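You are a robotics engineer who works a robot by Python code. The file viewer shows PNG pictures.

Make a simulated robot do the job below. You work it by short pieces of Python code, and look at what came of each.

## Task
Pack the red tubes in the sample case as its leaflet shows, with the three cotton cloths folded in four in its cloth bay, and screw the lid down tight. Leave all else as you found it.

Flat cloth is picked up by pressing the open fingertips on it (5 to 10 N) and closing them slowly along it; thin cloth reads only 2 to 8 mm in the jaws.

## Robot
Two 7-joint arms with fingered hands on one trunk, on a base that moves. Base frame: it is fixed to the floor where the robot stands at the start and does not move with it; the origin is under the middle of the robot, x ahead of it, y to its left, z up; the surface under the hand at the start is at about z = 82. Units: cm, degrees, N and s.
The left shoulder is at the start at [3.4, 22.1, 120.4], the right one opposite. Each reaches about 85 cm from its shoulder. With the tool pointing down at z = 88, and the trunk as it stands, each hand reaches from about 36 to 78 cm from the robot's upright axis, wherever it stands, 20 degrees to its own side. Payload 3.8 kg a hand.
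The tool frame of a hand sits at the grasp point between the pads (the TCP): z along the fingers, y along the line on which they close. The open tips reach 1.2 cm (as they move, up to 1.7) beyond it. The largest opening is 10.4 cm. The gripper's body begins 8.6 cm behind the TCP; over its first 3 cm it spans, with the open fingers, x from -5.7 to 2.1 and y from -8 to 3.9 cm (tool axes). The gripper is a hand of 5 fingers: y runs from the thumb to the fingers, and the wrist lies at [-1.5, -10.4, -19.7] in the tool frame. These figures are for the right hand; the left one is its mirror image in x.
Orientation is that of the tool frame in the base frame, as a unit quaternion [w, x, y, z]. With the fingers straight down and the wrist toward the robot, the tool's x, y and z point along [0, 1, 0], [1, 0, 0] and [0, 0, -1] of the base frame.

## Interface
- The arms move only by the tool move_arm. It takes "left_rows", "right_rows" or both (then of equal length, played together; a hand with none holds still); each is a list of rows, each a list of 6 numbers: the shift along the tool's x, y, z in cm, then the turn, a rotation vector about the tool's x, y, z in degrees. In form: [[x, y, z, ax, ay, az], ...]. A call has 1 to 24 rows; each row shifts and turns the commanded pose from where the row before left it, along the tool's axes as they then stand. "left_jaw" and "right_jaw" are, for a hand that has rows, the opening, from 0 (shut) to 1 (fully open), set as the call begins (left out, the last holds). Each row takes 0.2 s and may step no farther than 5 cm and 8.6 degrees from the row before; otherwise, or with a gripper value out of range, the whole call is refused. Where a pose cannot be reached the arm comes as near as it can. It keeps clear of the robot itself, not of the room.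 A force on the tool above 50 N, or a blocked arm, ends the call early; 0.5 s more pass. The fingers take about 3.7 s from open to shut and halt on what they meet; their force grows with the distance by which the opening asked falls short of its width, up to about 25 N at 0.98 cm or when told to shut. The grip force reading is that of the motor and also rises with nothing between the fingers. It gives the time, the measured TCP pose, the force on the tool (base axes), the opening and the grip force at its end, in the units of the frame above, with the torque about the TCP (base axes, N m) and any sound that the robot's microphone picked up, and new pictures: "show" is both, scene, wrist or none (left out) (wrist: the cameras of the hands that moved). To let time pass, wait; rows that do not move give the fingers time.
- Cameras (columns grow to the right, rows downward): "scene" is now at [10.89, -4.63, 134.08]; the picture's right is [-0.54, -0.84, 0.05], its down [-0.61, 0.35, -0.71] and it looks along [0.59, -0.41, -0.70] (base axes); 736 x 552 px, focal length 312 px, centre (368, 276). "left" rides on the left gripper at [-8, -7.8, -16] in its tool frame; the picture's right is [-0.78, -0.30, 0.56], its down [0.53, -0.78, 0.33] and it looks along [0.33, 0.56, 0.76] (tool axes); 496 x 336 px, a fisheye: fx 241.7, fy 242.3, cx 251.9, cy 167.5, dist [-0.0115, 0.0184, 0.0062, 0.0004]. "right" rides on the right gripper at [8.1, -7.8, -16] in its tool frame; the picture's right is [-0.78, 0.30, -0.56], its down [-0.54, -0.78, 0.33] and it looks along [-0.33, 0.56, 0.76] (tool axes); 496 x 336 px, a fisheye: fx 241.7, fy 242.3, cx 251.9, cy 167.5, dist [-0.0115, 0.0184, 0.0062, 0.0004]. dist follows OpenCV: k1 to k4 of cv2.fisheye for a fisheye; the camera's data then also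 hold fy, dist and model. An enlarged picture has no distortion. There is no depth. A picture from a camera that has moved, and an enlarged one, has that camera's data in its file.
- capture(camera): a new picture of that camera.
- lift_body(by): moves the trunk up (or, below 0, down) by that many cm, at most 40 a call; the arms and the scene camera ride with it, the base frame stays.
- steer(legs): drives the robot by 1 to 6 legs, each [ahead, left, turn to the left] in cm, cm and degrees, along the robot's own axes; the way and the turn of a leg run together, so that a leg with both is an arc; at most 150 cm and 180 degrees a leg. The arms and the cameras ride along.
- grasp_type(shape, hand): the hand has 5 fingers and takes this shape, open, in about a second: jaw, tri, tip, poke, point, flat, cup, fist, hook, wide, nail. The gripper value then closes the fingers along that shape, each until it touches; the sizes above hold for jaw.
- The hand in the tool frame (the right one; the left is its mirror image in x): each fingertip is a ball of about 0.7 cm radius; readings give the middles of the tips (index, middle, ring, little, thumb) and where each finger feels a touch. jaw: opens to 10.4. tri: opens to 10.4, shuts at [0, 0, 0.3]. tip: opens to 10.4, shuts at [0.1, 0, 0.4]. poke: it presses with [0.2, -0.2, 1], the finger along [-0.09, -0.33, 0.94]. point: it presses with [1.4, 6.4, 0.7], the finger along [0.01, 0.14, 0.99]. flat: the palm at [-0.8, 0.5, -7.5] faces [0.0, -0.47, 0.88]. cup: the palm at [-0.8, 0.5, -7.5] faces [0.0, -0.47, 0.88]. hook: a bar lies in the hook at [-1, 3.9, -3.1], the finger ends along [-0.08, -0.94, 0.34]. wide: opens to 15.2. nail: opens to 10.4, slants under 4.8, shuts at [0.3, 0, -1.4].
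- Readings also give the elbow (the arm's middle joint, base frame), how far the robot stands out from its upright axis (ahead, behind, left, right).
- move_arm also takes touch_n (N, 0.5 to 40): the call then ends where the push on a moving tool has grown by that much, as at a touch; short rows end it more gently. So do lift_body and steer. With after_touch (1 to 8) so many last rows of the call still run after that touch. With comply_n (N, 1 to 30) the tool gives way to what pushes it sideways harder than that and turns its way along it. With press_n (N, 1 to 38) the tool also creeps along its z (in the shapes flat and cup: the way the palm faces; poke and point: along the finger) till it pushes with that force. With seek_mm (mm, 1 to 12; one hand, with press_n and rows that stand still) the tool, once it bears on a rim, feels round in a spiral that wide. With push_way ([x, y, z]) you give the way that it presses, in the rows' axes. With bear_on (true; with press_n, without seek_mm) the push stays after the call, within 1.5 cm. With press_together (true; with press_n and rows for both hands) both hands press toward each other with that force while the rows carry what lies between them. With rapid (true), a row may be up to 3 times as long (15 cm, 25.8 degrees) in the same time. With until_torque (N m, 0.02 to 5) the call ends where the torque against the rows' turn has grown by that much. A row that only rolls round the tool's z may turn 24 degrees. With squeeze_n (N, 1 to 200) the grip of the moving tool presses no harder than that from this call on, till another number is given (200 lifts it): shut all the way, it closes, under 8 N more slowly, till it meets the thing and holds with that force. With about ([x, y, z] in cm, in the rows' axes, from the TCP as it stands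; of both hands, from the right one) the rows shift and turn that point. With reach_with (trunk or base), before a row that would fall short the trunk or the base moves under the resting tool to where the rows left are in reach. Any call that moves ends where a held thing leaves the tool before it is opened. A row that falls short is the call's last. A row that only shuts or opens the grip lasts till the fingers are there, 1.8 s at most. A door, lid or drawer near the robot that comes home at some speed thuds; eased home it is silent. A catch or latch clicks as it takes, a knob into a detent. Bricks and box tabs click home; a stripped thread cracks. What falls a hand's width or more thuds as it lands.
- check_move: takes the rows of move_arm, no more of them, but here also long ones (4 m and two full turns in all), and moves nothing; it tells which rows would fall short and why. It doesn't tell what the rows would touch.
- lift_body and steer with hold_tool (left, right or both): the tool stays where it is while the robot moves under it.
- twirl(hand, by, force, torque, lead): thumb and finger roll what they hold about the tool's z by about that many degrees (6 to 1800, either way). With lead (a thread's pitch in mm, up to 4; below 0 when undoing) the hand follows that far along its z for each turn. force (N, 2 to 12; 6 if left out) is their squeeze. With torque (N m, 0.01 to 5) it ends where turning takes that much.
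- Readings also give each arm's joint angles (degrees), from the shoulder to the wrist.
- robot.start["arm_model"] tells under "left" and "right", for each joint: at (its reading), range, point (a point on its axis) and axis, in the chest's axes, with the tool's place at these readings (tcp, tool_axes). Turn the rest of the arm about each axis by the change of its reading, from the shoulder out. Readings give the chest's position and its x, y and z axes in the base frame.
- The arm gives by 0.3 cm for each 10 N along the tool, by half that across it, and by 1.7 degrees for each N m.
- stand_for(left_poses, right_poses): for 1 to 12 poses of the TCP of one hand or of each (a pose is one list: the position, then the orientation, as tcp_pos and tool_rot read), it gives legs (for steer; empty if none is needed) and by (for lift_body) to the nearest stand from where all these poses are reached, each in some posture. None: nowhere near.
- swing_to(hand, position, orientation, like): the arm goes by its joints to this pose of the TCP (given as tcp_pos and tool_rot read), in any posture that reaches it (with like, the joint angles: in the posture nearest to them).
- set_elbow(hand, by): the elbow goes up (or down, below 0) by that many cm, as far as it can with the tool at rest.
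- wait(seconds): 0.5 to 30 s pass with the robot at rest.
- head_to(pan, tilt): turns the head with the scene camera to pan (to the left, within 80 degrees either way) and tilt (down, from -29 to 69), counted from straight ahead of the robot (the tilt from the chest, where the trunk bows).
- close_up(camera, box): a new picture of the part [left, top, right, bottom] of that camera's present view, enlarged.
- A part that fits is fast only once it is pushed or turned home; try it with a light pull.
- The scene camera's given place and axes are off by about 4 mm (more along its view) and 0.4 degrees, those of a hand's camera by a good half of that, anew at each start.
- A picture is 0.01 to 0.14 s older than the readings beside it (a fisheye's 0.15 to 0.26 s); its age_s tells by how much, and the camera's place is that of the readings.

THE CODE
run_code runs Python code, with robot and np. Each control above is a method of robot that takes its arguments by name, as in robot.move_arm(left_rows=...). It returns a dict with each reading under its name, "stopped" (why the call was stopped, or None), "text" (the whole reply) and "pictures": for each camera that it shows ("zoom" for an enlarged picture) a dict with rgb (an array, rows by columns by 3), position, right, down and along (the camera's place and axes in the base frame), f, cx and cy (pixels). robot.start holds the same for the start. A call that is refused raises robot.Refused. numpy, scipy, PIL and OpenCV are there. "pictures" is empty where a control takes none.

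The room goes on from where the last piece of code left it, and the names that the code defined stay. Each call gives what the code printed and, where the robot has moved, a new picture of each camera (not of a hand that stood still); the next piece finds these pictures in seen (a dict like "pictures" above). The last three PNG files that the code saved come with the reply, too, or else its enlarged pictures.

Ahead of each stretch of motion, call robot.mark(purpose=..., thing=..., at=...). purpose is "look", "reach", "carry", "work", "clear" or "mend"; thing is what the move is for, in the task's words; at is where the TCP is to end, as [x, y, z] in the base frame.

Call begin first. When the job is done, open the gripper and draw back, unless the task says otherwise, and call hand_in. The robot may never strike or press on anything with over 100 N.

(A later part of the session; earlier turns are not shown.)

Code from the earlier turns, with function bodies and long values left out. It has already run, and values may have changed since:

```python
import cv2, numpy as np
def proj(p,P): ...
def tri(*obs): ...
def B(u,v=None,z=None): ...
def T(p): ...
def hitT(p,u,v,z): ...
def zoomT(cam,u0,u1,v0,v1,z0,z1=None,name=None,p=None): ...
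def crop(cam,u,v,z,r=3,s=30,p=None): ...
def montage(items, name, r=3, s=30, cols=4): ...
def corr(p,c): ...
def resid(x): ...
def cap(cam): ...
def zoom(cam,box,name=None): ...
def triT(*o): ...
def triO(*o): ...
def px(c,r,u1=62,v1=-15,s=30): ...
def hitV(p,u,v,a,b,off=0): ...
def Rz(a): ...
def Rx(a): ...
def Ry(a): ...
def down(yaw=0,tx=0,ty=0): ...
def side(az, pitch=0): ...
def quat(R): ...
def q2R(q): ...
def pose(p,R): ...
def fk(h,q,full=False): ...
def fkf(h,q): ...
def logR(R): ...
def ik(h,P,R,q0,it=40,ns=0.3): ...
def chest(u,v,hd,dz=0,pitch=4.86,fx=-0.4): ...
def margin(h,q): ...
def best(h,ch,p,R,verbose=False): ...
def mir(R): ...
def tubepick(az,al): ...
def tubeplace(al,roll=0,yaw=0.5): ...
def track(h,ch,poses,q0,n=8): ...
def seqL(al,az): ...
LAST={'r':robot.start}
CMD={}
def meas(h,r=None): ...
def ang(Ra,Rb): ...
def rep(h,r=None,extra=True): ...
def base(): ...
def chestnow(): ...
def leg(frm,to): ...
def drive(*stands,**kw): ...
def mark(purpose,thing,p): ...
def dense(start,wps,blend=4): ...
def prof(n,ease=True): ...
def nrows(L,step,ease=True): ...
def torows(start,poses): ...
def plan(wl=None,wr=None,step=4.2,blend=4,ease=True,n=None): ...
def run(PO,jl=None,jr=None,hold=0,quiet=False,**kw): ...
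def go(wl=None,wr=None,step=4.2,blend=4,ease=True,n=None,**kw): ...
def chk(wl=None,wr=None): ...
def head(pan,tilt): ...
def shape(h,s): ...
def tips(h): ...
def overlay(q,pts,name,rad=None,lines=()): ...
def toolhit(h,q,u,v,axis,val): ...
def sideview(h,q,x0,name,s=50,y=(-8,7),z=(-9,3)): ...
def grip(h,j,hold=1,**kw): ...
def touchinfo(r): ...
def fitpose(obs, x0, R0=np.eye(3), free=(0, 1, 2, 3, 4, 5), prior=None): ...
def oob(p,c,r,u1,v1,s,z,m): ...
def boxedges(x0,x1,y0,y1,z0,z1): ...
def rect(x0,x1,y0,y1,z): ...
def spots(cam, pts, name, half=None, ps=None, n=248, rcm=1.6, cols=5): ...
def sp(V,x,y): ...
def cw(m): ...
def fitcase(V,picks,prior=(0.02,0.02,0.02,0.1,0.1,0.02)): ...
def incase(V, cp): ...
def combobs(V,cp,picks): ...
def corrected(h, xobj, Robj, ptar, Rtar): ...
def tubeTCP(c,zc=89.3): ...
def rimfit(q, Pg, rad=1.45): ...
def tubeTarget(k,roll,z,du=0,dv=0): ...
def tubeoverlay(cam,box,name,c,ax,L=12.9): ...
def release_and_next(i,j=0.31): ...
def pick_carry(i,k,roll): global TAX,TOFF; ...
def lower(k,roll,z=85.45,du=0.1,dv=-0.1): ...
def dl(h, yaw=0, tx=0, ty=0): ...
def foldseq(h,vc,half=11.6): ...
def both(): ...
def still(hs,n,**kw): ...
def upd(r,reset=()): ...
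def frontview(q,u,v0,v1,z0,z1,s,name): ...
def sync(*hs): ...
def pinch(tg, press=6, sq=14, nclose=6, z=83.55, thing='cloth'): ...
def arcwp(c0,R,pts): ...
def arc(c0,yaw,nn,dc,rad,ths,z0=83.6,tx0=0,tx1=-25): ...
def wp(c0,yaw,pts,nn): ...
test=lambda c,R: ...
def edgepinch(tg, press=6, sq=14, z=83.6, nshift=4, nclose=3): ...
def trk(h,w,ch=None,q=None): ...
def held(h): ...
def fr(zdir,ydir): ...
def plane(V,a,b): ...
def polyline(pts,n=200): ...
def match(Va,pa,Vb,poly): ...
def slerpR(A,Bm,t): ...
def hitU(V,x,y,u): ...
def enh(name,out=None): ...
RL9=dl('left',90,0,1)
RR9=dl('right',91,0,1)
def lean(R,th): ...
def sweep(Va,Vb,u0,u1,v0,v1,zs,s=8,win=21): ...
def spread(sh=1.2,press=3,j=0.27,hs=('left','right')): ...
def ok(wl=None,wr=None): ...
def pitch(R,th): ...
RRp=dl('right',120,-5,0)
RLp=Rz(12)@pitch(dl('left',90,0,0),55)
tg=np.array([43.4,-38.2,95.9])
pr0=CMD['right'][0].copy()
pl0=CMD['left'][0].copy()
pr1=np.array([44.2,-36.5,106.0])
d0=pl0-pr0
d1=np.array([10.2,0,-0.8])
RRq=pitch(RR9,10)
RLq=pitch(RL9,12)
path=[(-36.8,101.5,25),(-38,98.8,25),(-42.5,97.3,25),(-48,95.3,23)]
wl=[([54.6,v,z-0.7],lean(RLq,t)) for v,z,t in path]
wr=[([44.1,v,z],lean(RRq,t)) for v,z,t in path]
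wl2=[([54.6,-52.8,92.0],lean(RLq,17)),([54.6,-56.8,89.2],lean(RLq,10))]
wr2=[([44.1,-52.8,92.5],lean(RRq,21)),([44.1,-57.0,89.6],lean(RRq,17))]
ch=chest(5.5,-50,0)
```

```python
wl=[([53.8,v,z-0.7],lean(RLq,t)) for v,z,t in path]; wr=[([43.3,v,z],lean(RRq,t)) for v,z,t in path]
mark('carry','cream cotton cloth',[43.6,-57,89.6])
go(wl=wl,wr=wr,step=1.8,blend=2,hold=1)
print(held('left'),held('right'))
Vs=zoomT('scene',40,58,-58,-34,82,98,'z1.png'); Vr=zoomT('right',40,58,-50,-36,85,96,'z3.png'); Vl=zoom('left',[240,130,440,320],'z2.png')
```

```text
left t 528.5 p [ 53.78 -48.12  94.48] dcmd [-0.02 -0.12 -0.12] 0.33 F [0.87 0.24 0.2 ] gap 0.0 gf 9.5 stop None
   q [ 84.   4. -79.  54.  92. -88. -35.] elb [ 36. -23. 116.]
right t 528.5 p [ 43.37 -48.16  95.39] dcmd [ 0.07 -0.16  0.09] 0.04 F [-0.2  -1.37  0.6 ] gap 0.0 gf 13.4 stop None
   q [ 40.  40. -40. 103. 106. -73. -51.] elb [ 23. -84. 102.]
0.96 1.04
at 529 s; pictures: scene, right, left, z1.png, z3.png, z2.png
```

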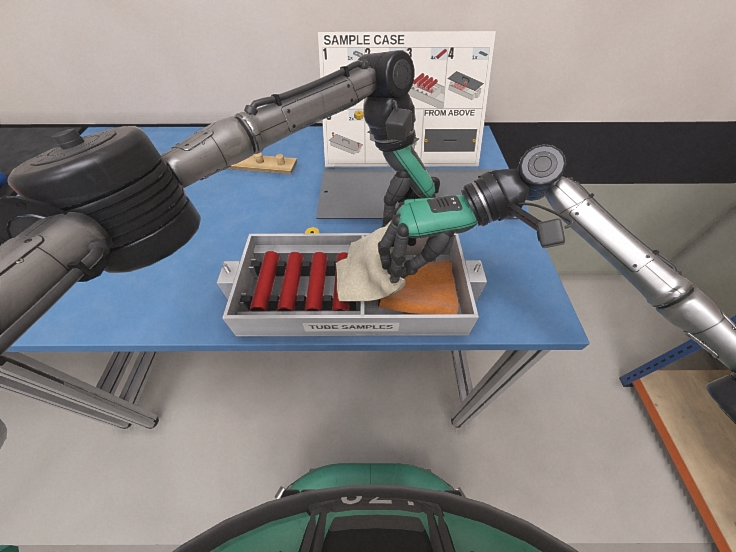

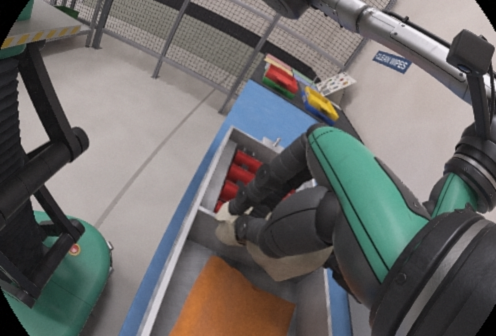

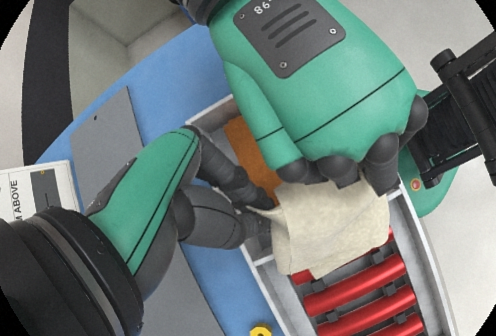

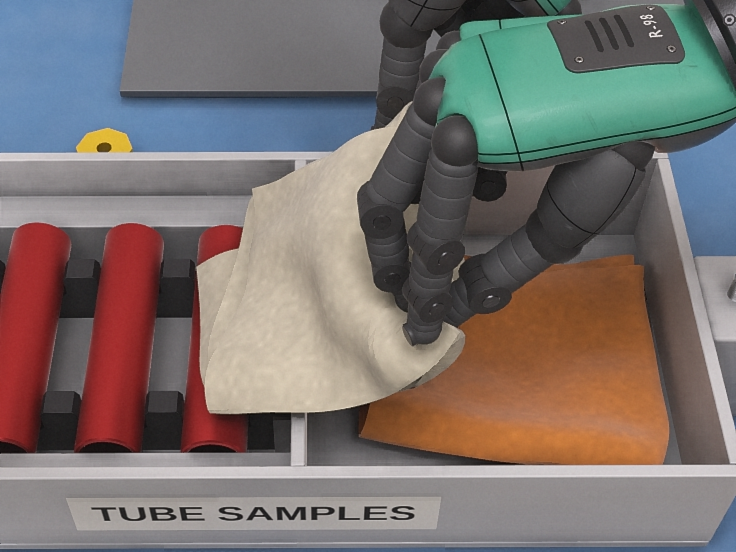

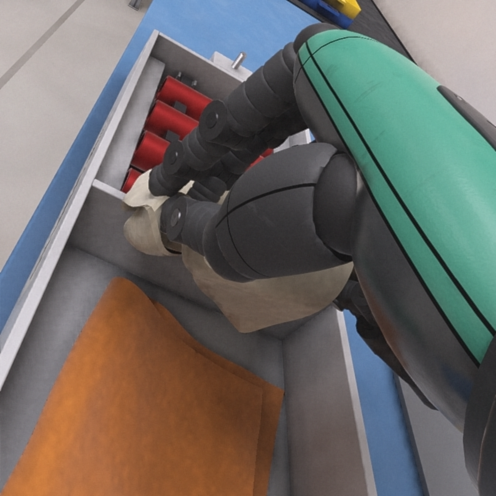

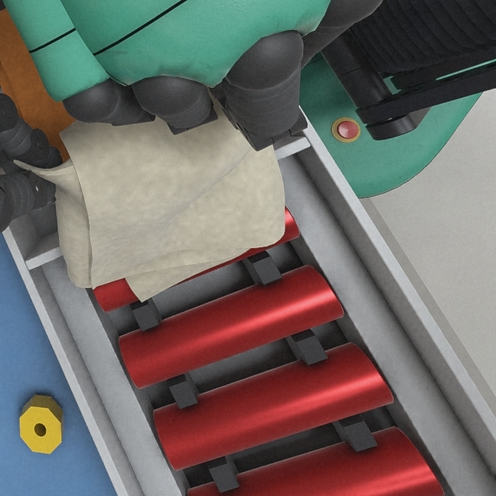

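```python
for z in (84,86,88,90,92): 
    P=hitT(Vr,240,333,z); print(z,P.round(1),np.linalg.norm(P-meas('left')[0]).round(1),proj(Vs,B(P)).round(0))
Vr2=zoom('right',[235,235,345,305],'z3.png'); enh('z3.png','z2.png')
print('left corner',triT((Vs,197,265),(Vl,140,302)),'top corner',triT((Vs,252,188),(Vl,90,289)))
```

```text
84 [ 53.5 -45.2  84. ] 10.9 [340. 284.]
86 [ 52.3 -46.6  86. ] 8.7 [368. 278.]
88 [ 51.1 -48.   88. ] 7.0 [399. 272.]
90 [ 49.8 -49.4  90. ] 6.1 [433. 265.]
92 [ 48.6 -50.8  92. ] 6.3 [470. 258.]
left corner (array([ 52.58, -38.08,  86.67]), array([0.09, 0.09])) top corner (array([ 54.39, -40.9 ,  90.26]), array([0.06, 0.06]))
at 529 s; pictures: z3.png, z2.png
```

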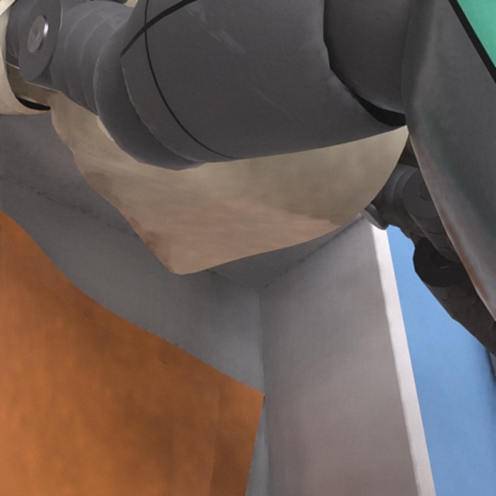

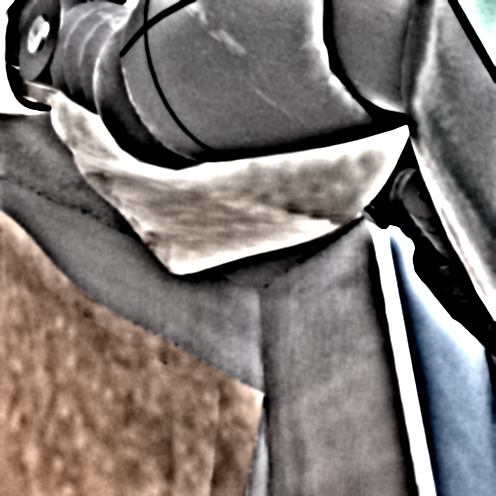

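```python
RLq2=pitch(RL9,5); RRq2=pitch(RR9,5)
wl2=[([54.0,-52.5,93.6],lean(RLq,18)),([54.2,-56.6,90.0],lean(RLq2,11)),([54.2,-56.9,89.0],lean(RLq2,10))]
wr2=[([43.4,-52.5,94.3],lean(RRq,21)),([43.6,-56.9,90.6],lean(RRq2,17)),([43.6,-57.2,89.4],lean(RRq2,17))]
if ok(wl2,wr2): go(wl=wl2,wr=wr2,step=1.5,blend=1.5,hold=1,touch_n=6)
print(held('left'),held('right'))
Vs=zoomT('scene',40,58,-64,-40,82,92,'z1.png'); Vl=zoom('left',[240,130,460,330],'z2.png'); Vr=zoomT('right',40,58,-60,-42,82,89,'z3.png')
```

```text
left t 533.9 p [ 54.19 -57.01  88.83] dcmd [-0.01 -0.11 -0.17] 0.5 F [ 0.98 -0.04  0.9 ] gap 0.0 gf 10.2 stop None
   q [ 81.  -2. -85.  49.  98. -68. -42.] elb [ 35. -27. 113.]
right t 533.9 p [ 43.68 -57.34  89.47] dcmd [ 0.08 -0.14  0.07] 0.39 F [-0.3  -0.87  0.6 ] gap 0.0 gf 14.5 stop None
   q [ 33.  51. -36. 102. 106. -72. -64.] elb [ 18. -88. 104.]
0.96 1.04
at 534 s; pictures: scene, right, left, z1.png, z2.png, z3.png
```

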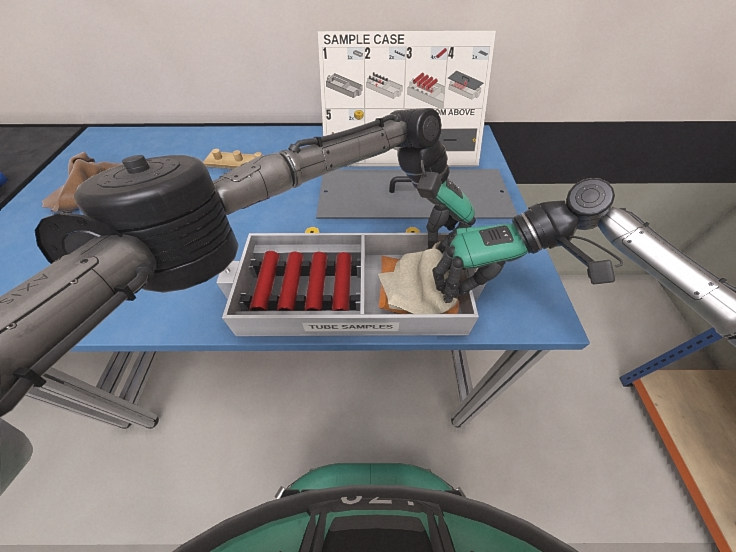

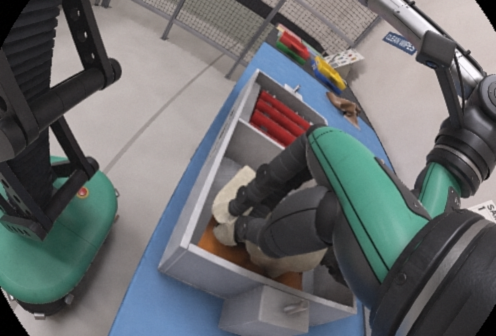

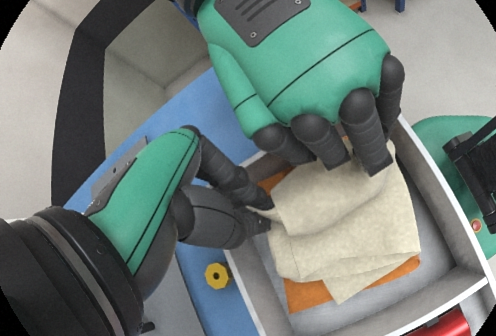

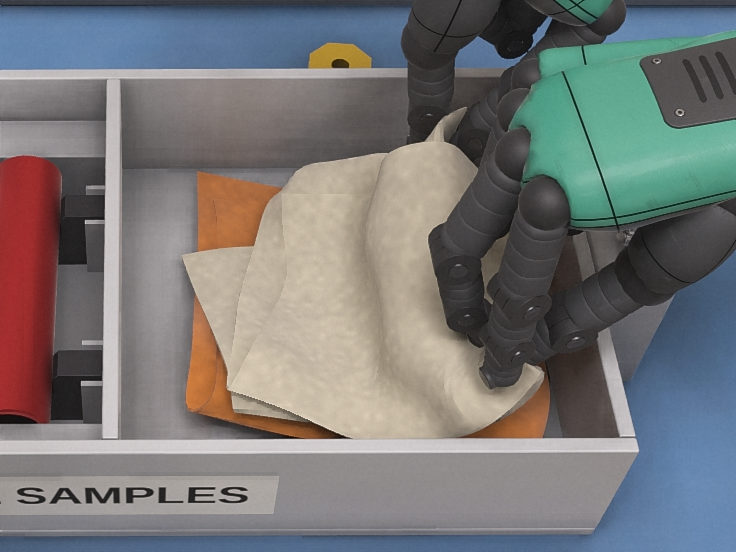

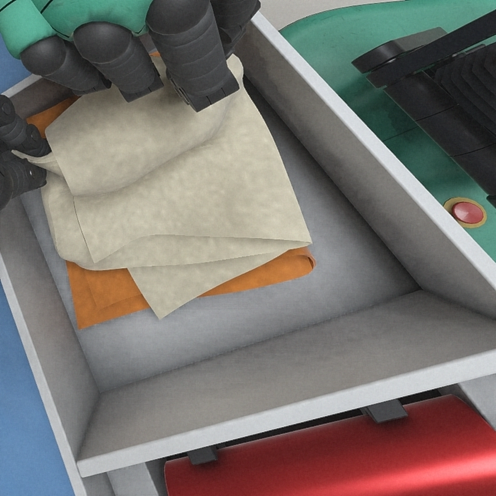

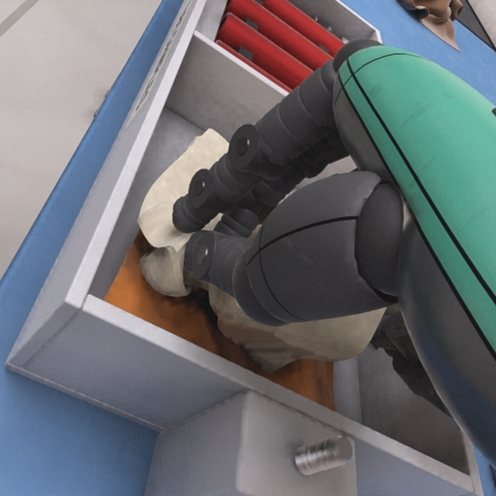

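```python
wl=[([54.2,-54,97],lean(RLq2,8)),([54.2,-46,106.3],RLq2)]; wr=[([43.6,-54,97.5],lean(RRq2,10)),([43.6,-46,107],RRq2)]
mark('mend','cream cotton cloth',[59,0,107])
if ok(wl,wr):
    go(wl=wl,wr=wr,step=2.5,hold=1,quiet=True)
    Vs=zoomT('scene',40,58,-64,-38,82,100,'z1.png')
    print(held('left'),held('right'))
    drive((8.5,0,0)); rep('left'); rep('right')
```

```text
0.96 1.04
base [ 8.64 -0.26 -0.2 ] stop None
left t 540.5 p [ 59.41  -2.02 106.17] dcmd [0. 0. 0.] 0.0 F [ 0.69 -0.37  0.4 ] gap 0.0 gf 10.1 stop None
   q [ 90.  23. -73.  74. 109. -78. -39.] elb [ 40.  31. 119.]
right t 540.5 p [ 48.86  -1.85 107.03] dcmd [0. 0. 0.] 0.0 F [-0.02 -0.22  0.1 ] gap 0.0 gf 14.1 stop None
   q [ 68.  31. -47. 106.  94. -90. -21.] elb [ 36. -36. 110.]
at 541 s; pictures: scene, right, left, z1.png
```

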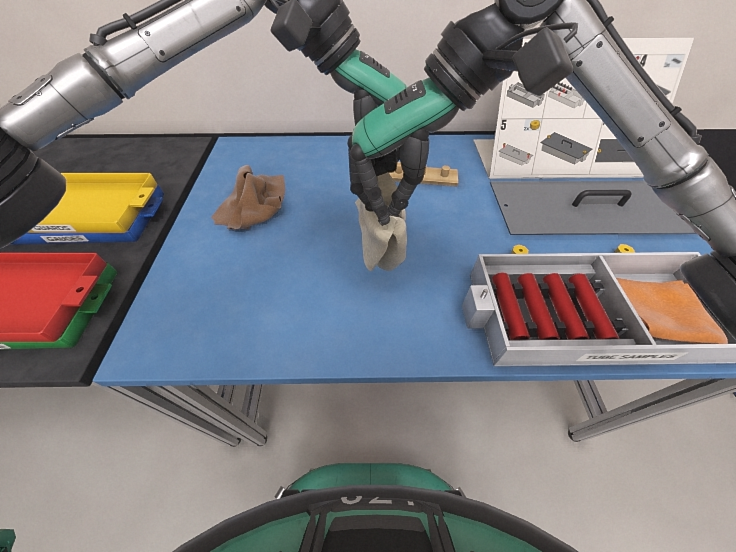

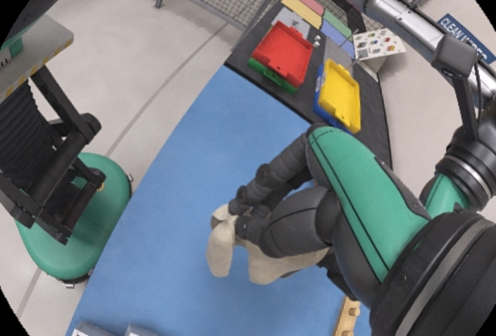

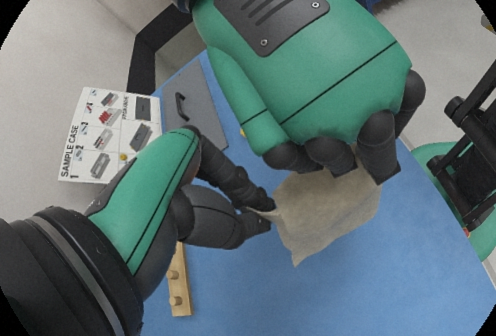

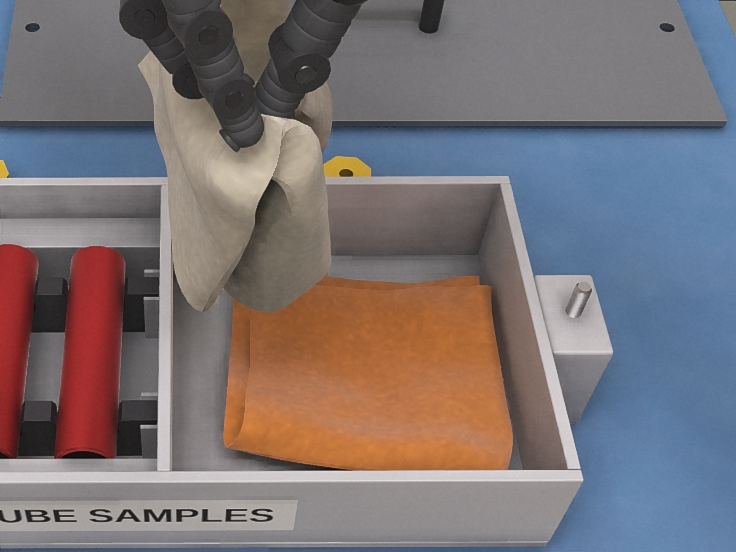

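```python
RLh=dl('left',15,-10,0); RRs=fr([0.1,0.75,-0.65],[1,-0.13,0])
mark('mend','cream cotton cloth',[60,5,113.5])
still(['right'],3,jr=0.35,quiet=True)
wl=[([60,0,108],dl('left',70,0,0)),([60,5,113.5],RLh)]; wr=[([47.5,-8,110],dl('right',70,0,0)),([58,-17,100],RRs)]
trk('left',wl); trk('right',wr)
if ok(wl,wr): go(wl=wl,wr=wr,step=3,hold=4)
print(held('left'))
Vs=zoomT('scene',52,68,-5,15,82,115,'z1.png'); Vr=zoomT('right',52,68,-3,13,84,112,'z3.png'); Vl=zoomT('left',52,68,-3,13,84,108,'z2.png')
```

```text
left [ 60   0 108] margin 37.8 err 0.0 elbow z 118.3 [ 89.  33. -70.  91.  93. -71. -13.]
left [ 60.    5.  113.5] margin 29.2 err 0.0 elbow z 118.8 [ 98.  43. -75. 115.  60. -79.  57.]
right [ 47.5  -8.  110. ] margin 20.9 err 0.0 elbow z 111.2 [ 78.  54. -55. 123.  96. -77.  -3.]
right [ 58 -17 100] margin 20.8 err 0.0 elbow z 115.2 [ 48.  78. -55. 121.  71. -26.  70.]
left t 548.5 p [ 59.97   4.9  113.57] dcmd [-0.03 -0.1   0.07] 0.25 F [ 0.52 -0.22  0.3 ] gap 0.0 gf 9.9 stop None
   q [102.  43. -79. 115.  62. -76.  59.] elb [ 35.  40. 124.]
right t 548.5 p [ 57.96 -17.15 100.02] dcmd [-0.04 -0.15  0.02] 0.21 F [-0.04 -2.06  1.3 ] gap 3.75 gf 0.0 stop None
   q [ 20.  68. -23. 121.  70. -37.  62.] elb [ 18. -49. 109.]
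0.96
at 549 s; pictures: scene, right, left, z1.png, z3.png, z2.png
```

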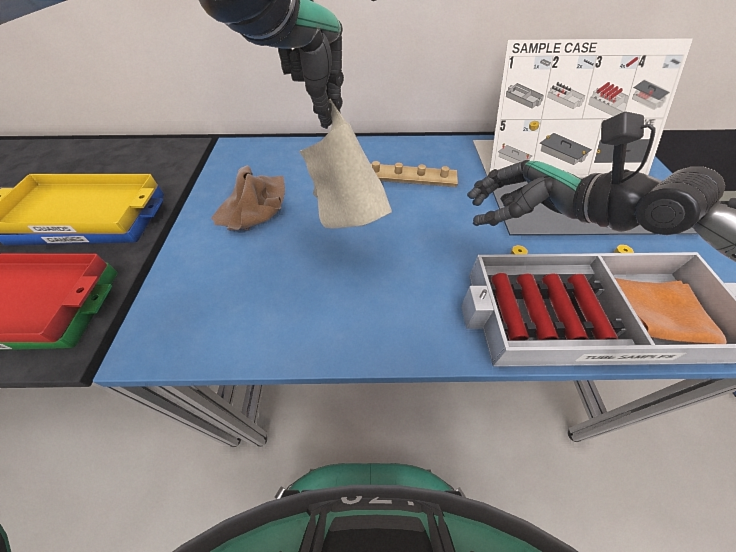

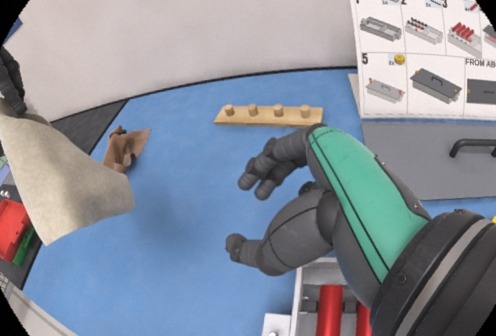

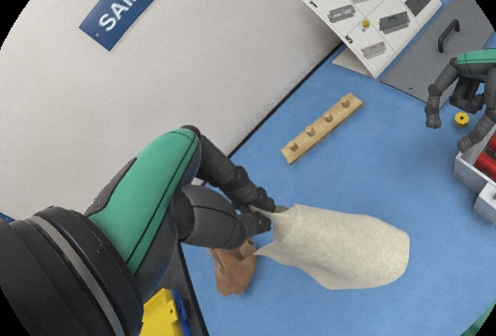

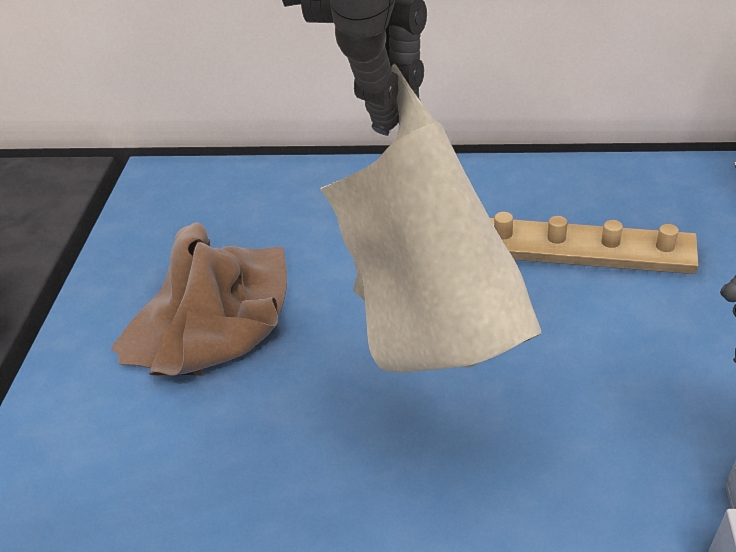

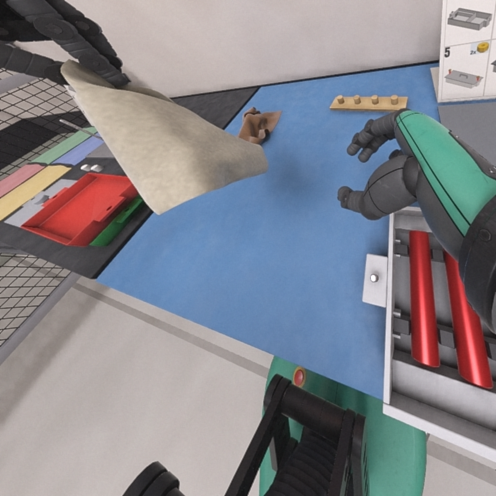

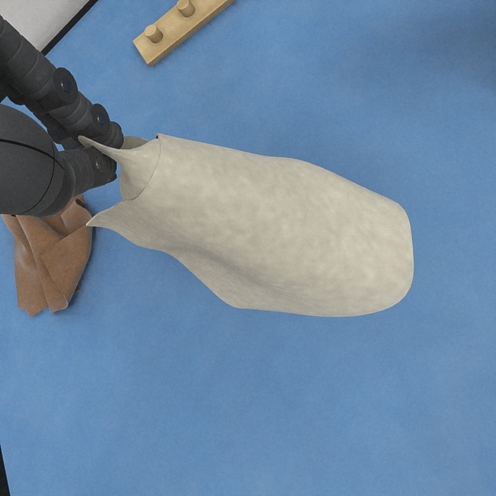

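```python
A_=triT((Vs,321,188),(Vl,88,225)); print('corner',A_)
print('ridge end',triT((Vs,438,123),(Vl,157,137)))
print('edge pt',match(Vs,(380,158),Vl,[(88,225),(105,205),(135,196),(155,175),(160,140)]),match(Vs,(350,175),Vl,[(88,225),(105,205),(135,196),(155,175),(160,140)]))
print('side pt',match(Vs,(340,228),Vl,[(88,225),(120,238),(160,250),(190,272),(232,306)]),match(Vs,(358,280),Vl,[(88,225),(120,238),(160,250),(190,272),(232,306)]))
print(meas('left')[0], [l for l in LAST['r']['text'].split('\n') if 'allow' in l])
```

```text
corner (array([ 60.38,   9.44, 108.28]), array([0.04, 0.04]))
ridge end (array([ 58.09,   2.21, 113.26]), array([0.04, 0.04]))
edge pt (array([ 57.9,   5.4, 111.5]), np.float64(0.0)) (array([ 59.9,   7.5, 109.3]), np.float64(0.01))
side pt (array([ 58.8,   8.4, 106.6]), np.float64(0.01)) (array([ 57.4,   7.5, 104. ]), np.float64(0.0))
[ 59.97   4.9  113.57] ["left joints allow a turn about the tool's z of: [200.0, -140.0]", "right joints allow a turn about the tool's z of: [130.0, -10.0]"]
at 549 s; pictures: none, as the robot has not moved
```

```python
RLh=dl('left',140,0,0); RRs=fr([-0.15,0.88,-0.45],[1,0.2,0.15])
wl=[([57,4,111],dl('left',78,-5,0)),([53,2,108],RLh)]; wr=[([58,-16,102],RRs),([58,-13,105],RRs)]
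trk('left',wl); trk('right',wr)
mark('mend','cream cotton cloth',wl[-1][0])
if ok(wl,wr): go(wl=wl,wr=wr,step=3,hold=4)
print(held('left'))
Vs=zoomT('scene',44,62,-6,14,88,110,'z1.png'); Vr=zoomT('right',48,61,-5,8,94,109,'z3.png'); Vl=zoomT('left',46,61,-5,10,92,107,'z2.png')
```

```text
left [ 57   4 111] margin 29.3 err 0.0 elbow z 119.1 [ 89.  43. -67.  98. 105. -70. -24.]
left [ 53   2 108] margin 13.8 err 0.0 elbow z 117.9 [  91.   23.  -72.   77.  120. -101.  -79.]
right [ 58 -16 102] margin 24.8 err 0.0 elbow z 102.1 [ 20.  49. -12. 103. 108. -53.  10.]
right [ 58 -13 105] margin 37.0 err 0.0 elbow z 100.1 [ 22.  41.  -9. 107.  97. -57.  20.]
left t 555.1 p [ 53.     1.91 108.05] dcmd [ 0.   -0.09  0.05] 0.24 F [ 0.67 -0.06  0.  ] gap 0.0 gf 10.0 stop None
   q [  91.   23.  -72.   76.  121. -101.  -79.] elb [ 40.  31. 119.]
right t 555.1 p [ 58.01 -13.14 104.96] dcmd [ 0.01 -0.14 -0.04] 0.41 F [ 0.48 -2.82  1.5 ] gap 3.75 gf 0.0 stop None
   q [ 27.  54. -20. 108. 109. -46.  17.] elb [ 21. -46. 105.]
0.96
at 555 s; pictures: scene, right, left, z1.png, z3.png, z2.png
```

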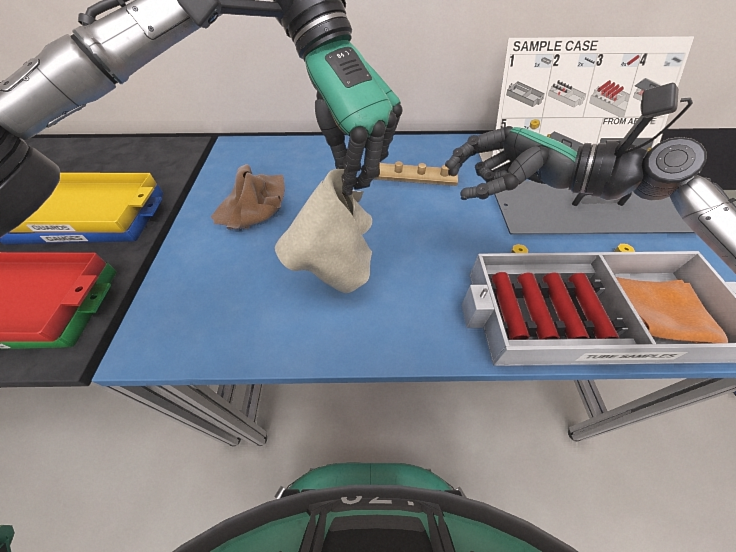

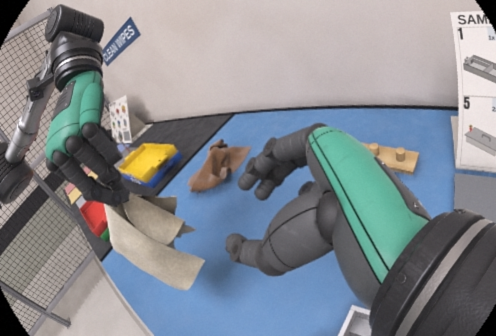

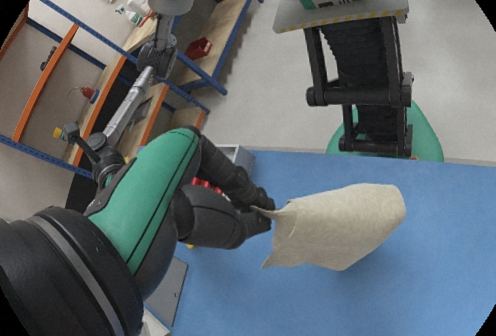

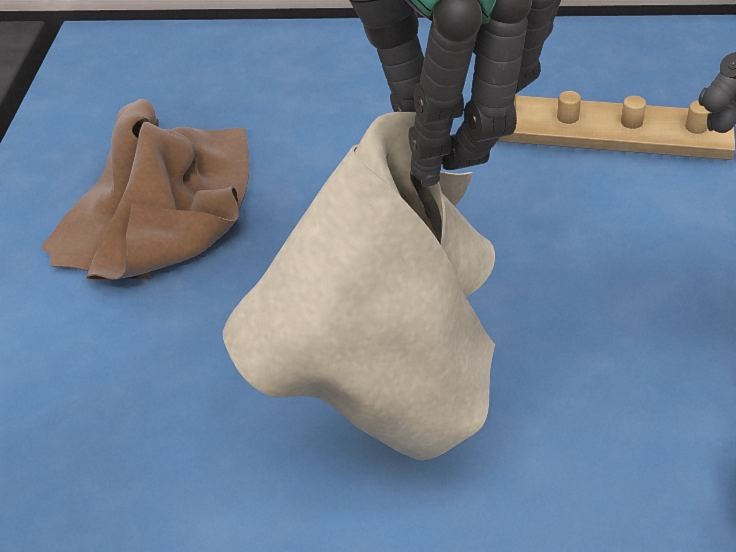

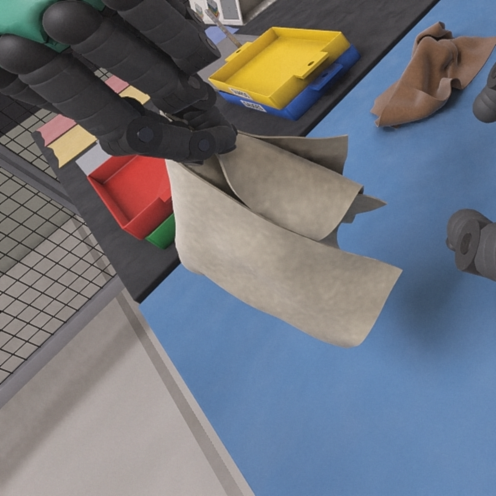

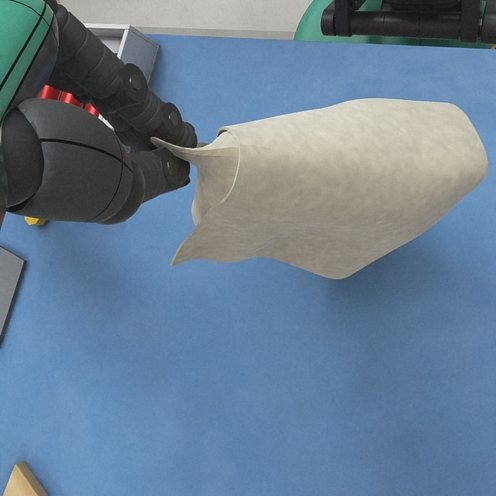

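```python
print('corner',triT((Vr,402,268),(Vs,495,345)))
e_open=[(495,345),(470,305),(440,245),(395,190)]; e_side=[(495,345),(490,385),(488,420)]
for pb in [(370,258),(320,240),(260,212)]: print('open edge',match(Vr,pb,Vs,e_open))
for pb in [(385,302),(362,342)]: print('side edge',match(Vr,pb,Vs,e_side))
print('inner a',triT((Vr,363,185),(Vs,490,241)),' far outer',triT((Vr,347,136),(Vs,472,173)))
for pb in [(345,218),(322,238)]: print('inner flap',match(Vr,pb,Vs,[(490,241),(494,262),(485,282),(467,297)]))
```

```text
corner (array([54.7 , -0.85, 93.18]), array([0.12, 0.12]))
open edge (array([54. , -0.2, 95.6]), np.float64(0.01))
open edge (array([52.9,  0.7, 99. ]), np.float64(0.0))
open edge (array([ 52. ,   1.7, 102.8]), np.float64(0.0))
side edge (array([52.6, -0.6, 92.5]), np.float64(0.0))
side edge (array([49.9, -0.5, 91.9]), np.float64(0.0))
inner a (array([56.58, -0.51, 99.83]), array([0.24, 0.24]))  far outer (array([ 58.23,   0.36, 102.8 ]), array([0.02, 0.02]))
inner flap (array([54.6, -0.7, 99.7]), np.float64(0.0))
inner flap (array([53. ,  0.2, 99.3]), np.float64(0.0))
at 555 s; pictures: none, as the robot has not moved
```

```python
RRg=fr([-0.78,0.45,-0.42],[0.5,0.87,0]); tg=np.array([52.4,-0.2,94.6]); pre=tg-5.8*RRg[:,2]
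wr=[([59.5,-7,99.5],slerpR(RRs,RRg,0.7)),(pre,RRg),(tg,RRg)]
trk('right',wr)
mark('mend','cream cotton cloth',tg)
if ok(None,wr): go(wr=wr,step=1.8,blend=2,jr=0.27,hold=2)
Vr=zoom('right',[190,130,310,290],'z3.png'); Vs=zoomT('scene',48,60,-6,6,90,102,'z1.png')
```

```text
right [59.5 -7.  99.5] margin 29.9 err 0.0 elbow z 101.7 [ 51.  25. -30.  66. 108. -85.  -6.]
right [57.  -2.8 97.1] margin 22.0 err 0.0 elbow z 103.3 [ 57.  17. -40.  53. 111. -93. -14.]
right [52.4 -0.2 94.6] margin 23.1 err 0.0 elbow z 101.6 [ 49.  21. -42.  68. 111. -86. -10.]
right t 559.8 p [52.43 -0.33 94.61] dcmd [ 0.03 -0.13  0.01] 0.34 F [ 0.35 -2.77  0.1 ] gap 2.75 gf 0.1 stop None
   q [ 49.  22. -43.  69. 112. -85. -10.] elb [ 33. -32. 102.]
at 561 s; pictures: scene, right, z3.png, z1.png
```

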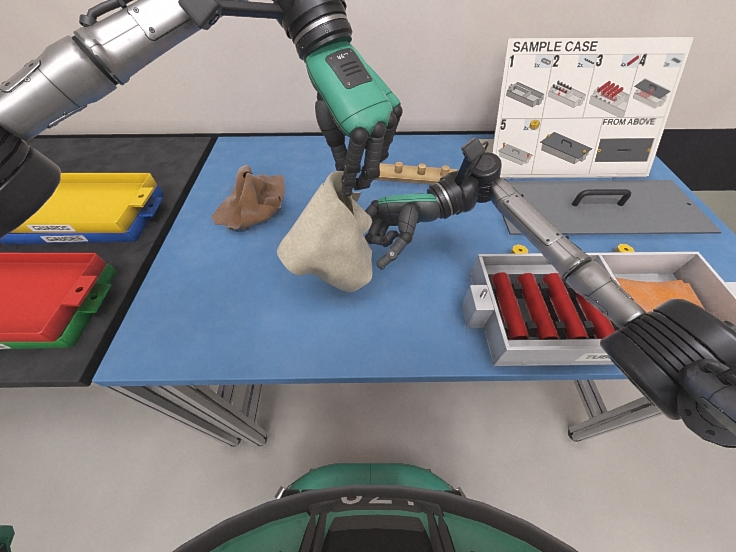

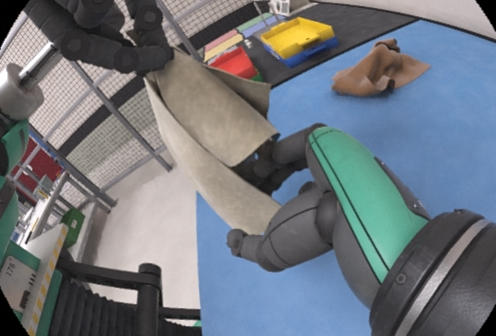

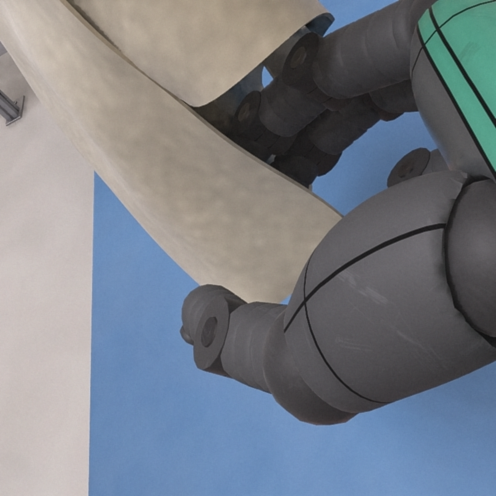

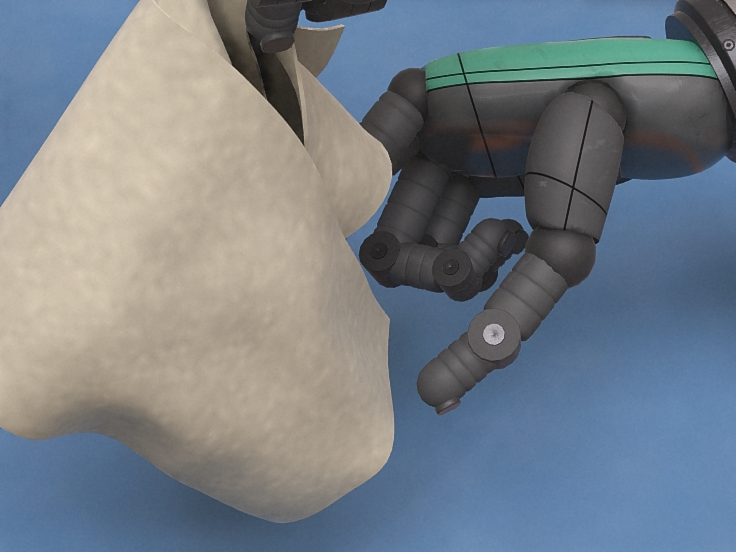

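```python
run({'right':[(tg,RRg)]*6},jr=0,squeeze_n=12); print(held('right')); both()
if LAST['r']['right_finger_force']>8:
    mark('mend','cream cotton cloth',[62,-9,113])
    RRh=dl('right',15,-10,0); RLs=fr([-0.1,-.75,-.65],[1,-0.13,0])
    wl=[([53,3,108.5],RLh),([55,12,109],dl('left',95,0,0)),([60,17,100],RLs)]
    wr=[([54,-4,95.5],RRg),([58,-9,102],slerpR(RRg,RRh,0.5)),([62,-9,113],RRh)]
    trk('left',wl); trk('right',wr)
    if ok(wl,wr): go(wl=wl,wr=wr,step=2.5,jl=0.33,hold=4)
    print(held('right'))
    Vs=zoomT('scene',54,70,-18,2,82,114,'z1.png'); Vl=zoomT('left',54,70,-16,0,82,110,'z2.png'); Vr=zoomT('right',54,70,-16,0,82,106,'z3.png')
```

```text
right t 563.6 p [52.44 -0.32 94.63] dcmd [ 0.04 -0.12  0.03] 0.38 F [ 0.56 -2.47  0.  ] gap 0.0 gf 12.0 stop None
   q [ 49.  22. -43.  69. 112. -85. -10.] elb [ 33. -32. 102.]
1.26
left [[-0.99, 0.15, 0.4], [0.7, -0.03, 0.33]] [0.04, -0.82, 0.37] None
right [[0.7, 0.1, 0.3], [-0.58, 0.27, 0.49]] [-0.08, -1.07, 0.46] None
left [ 53.    3.  108.5] margin 14.3 err 0.0 elbow z 119.8 [  94.   26.  -76.   77.  124. -100.  -81.]
left [ 55  12 109] margin 17.7 err 0.0 elbow z 119.2 [ 89.  50. -69.  96. 116. -82. -48.]
left [ 60  17 100] margin 37.2 err 0.0 elbow z 113.9 [ 55.  71. -58. 105. 110. -35.  23.]
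right [54.  -4.  95.5] margin 25.0 err 0.0 elbow z 101.9 [ 51.  24. -41.  64. 113. -90. -13.]
right [ 58  -9 102] margin 28.3 err 0.0 elbow z 103.3 [ 57.  45. -43.  99.  90. -71.  14.]
right [ 62  -9 113] margin 31.5 err 0.0 elbow z 109.4 [ 85.  43. -61. 113.  56. -82.  48.]
left t 571.9 p [ 59.94  16.87 100.04] dcmd [-0.06 -0.13  0.04] 0.22 F [ 0.32 -0.52  0.3 ] gap 3.35 gf 0.1 stop None
   q [ 72.  73. -77. 106. 117. -31.  20.] elb [ 23.  49. 117.]
right t 571.9 p [ 61.96  -9.15 113.06] dcmd [-0.04 -0.15  0.06] 0.22 F [-0.07 -0.35  0.6 ] gap 0.0 gf 12.2 stop None
   q [ 76.  39. -51. 113.  51. -87.  43.] elb [ 35. -39. 114.]
1.27
at 572 s; pictures: scene, right, left, z1.png, z2.png, z3.png
```

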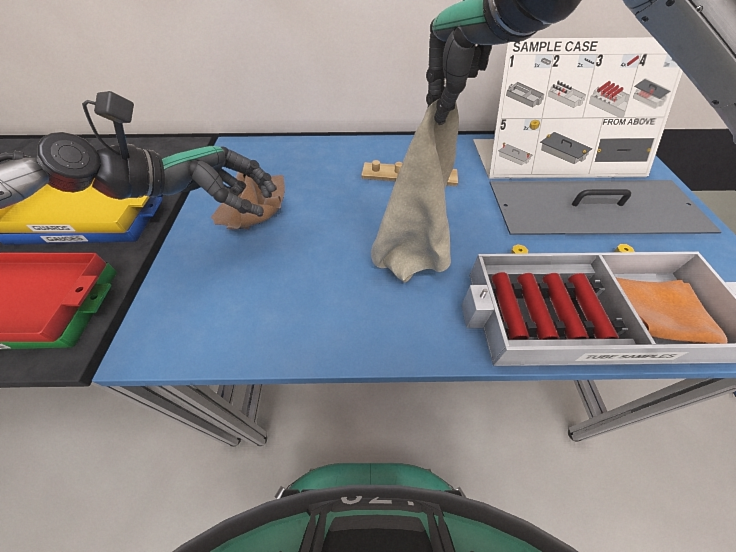

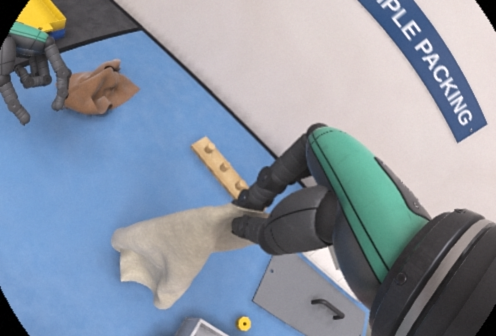

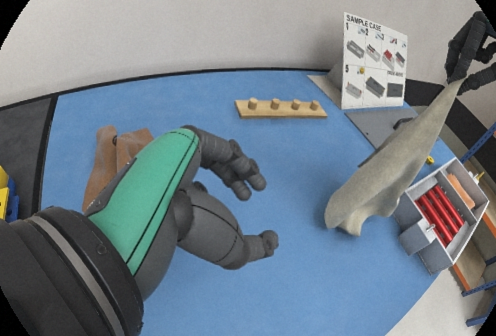

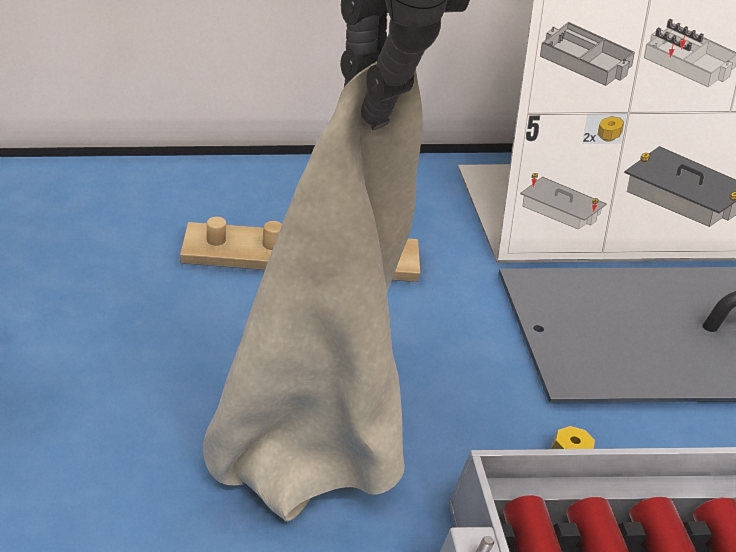

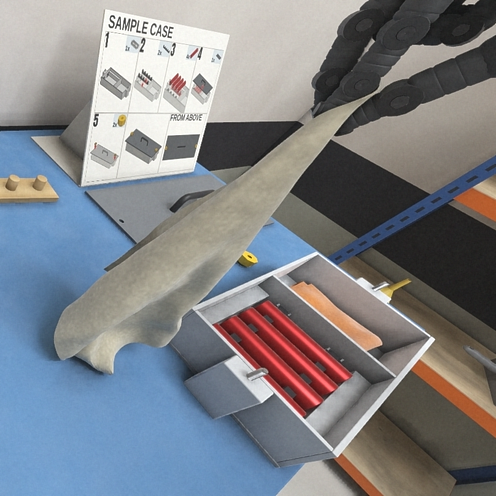

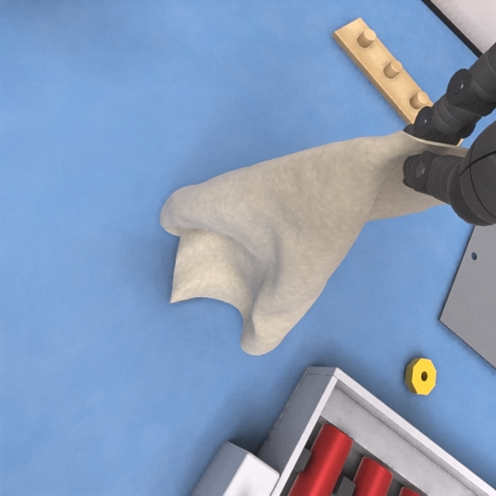

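```python
RRh=dl('right',85,-15,-10)
wr=[([58,-7,116.5],RRh)]; wl=[([62,11,99],RLs)]
trk('right',wr)
mark('mend','cream cotton cloth',wr[-1][0])
if ok(wl,wr): go(wl=wl,wr=wr,step=2.5,hold=4)
Vs=zoomT('scene',50,66,-14,2,82,117,'z1.png'); Vl=zoomT('left',50,68,-12,0,84,104,'z2.png'); Vr=zoomT('right',50,68,-12,2,84,106,'z3.png')
```

```text
right [ 58.   -7.  116.5] margin 30.6 err 0.0 elbow z 114.9 [ 77.  43. -46. 100. 103. -74. -35.]
left t 576.8 p [62.06 10.85 99.06] dcmd [ 0.06 -0.15  0.06] 0.15 F [ 0.78 -0.33  0.6 ] gap 3.35 gf 0.0 stop None
   q [ 76.  64. -82. 103. 104. -27.  34.] elb [ 27.  47. 116.]
right t 576.8 p [ 57.95  -7.12 116.51] dcmd [-0.05 -0.12  0.01] 0.16 F [-0.24 -0.74  0.9 ] gap 0.0 gf 12.4 stop None
   q [ 72.  40. -39. 100.  98. -79. -34.] elb [ 35. -40. 113.]
at 577 s; pictures: scene, right, left, z1.png, z2.png, z3.png
```

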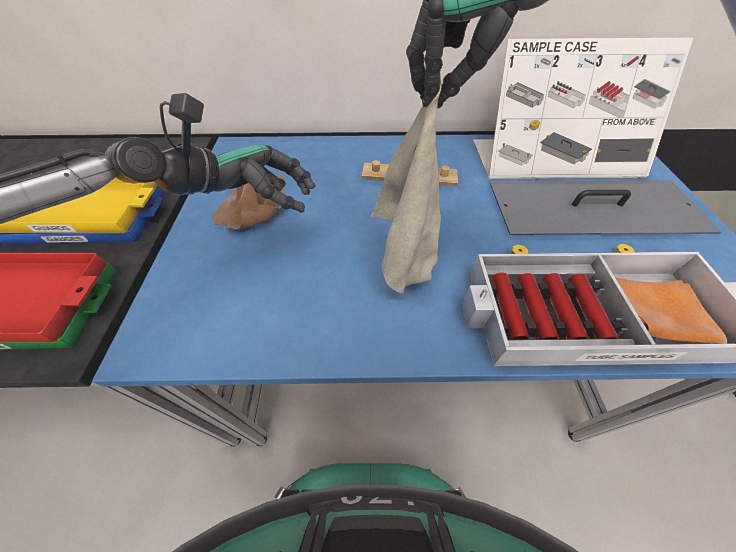

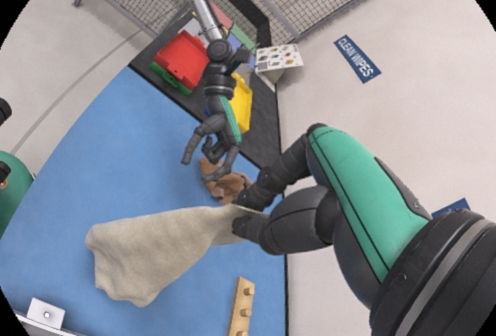

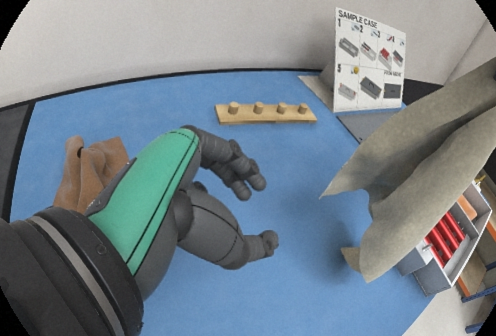

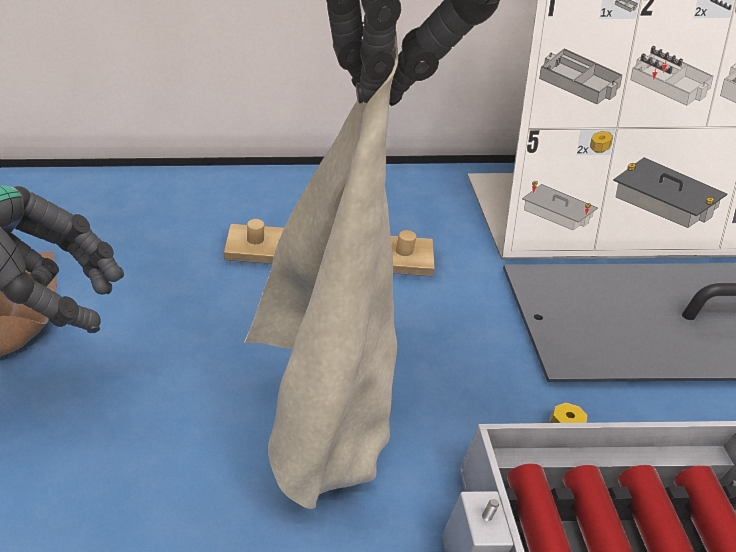

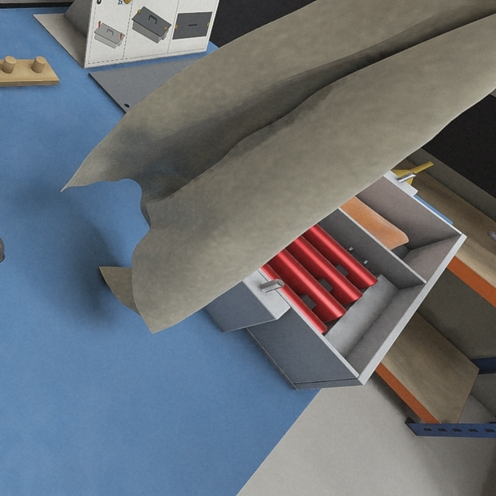

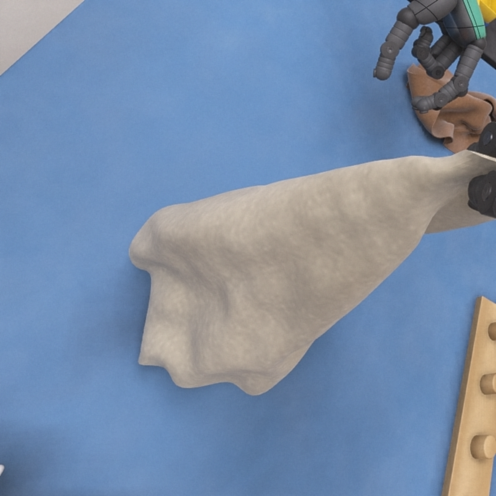

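```python
print('corner',triT((Vl,61,190),(Vs,245,342)))
e_up=[(245,342),(258,308),(272,265),(293,210),(325,160),(356,103)]; e_bot=[(245,342),(268,344),(292,349)]
for pb in [(80,165),(105,138),(135,107)]: print('up edge',match(Vl,pb,Vs,e_up))
for pb in [(85,184),(110,181),(135,181)]: print('bottom edge',match(Vl,pb,Vs,e_bot))
print(meas('right')[0])
```

```text
corner (array([63.73, -0.78, 92.85]), array([0.02, 0.02]))
up edge (array([64.3, -1.7, 95.7]), np.float64(0.0))
up edge (array([64.5, -2.6, 98.9]), np.float64(0.01))
up edge (array([ 64.7,  -3.5, 102.1]), np.float64(0.01))
bottom edge (array([63.9, -4.6, 91.9]), np.float64(0.0))
bottom edge (array([62.3, -4.8, 93.9]), np.float64(0.48))
bottom edge (array([60.6, -4.8, 95.9]), np.float64(0.8))
[ 57.95  -7.12 116.51]
at 577 s; pictures: none, as the robot has not moved
```

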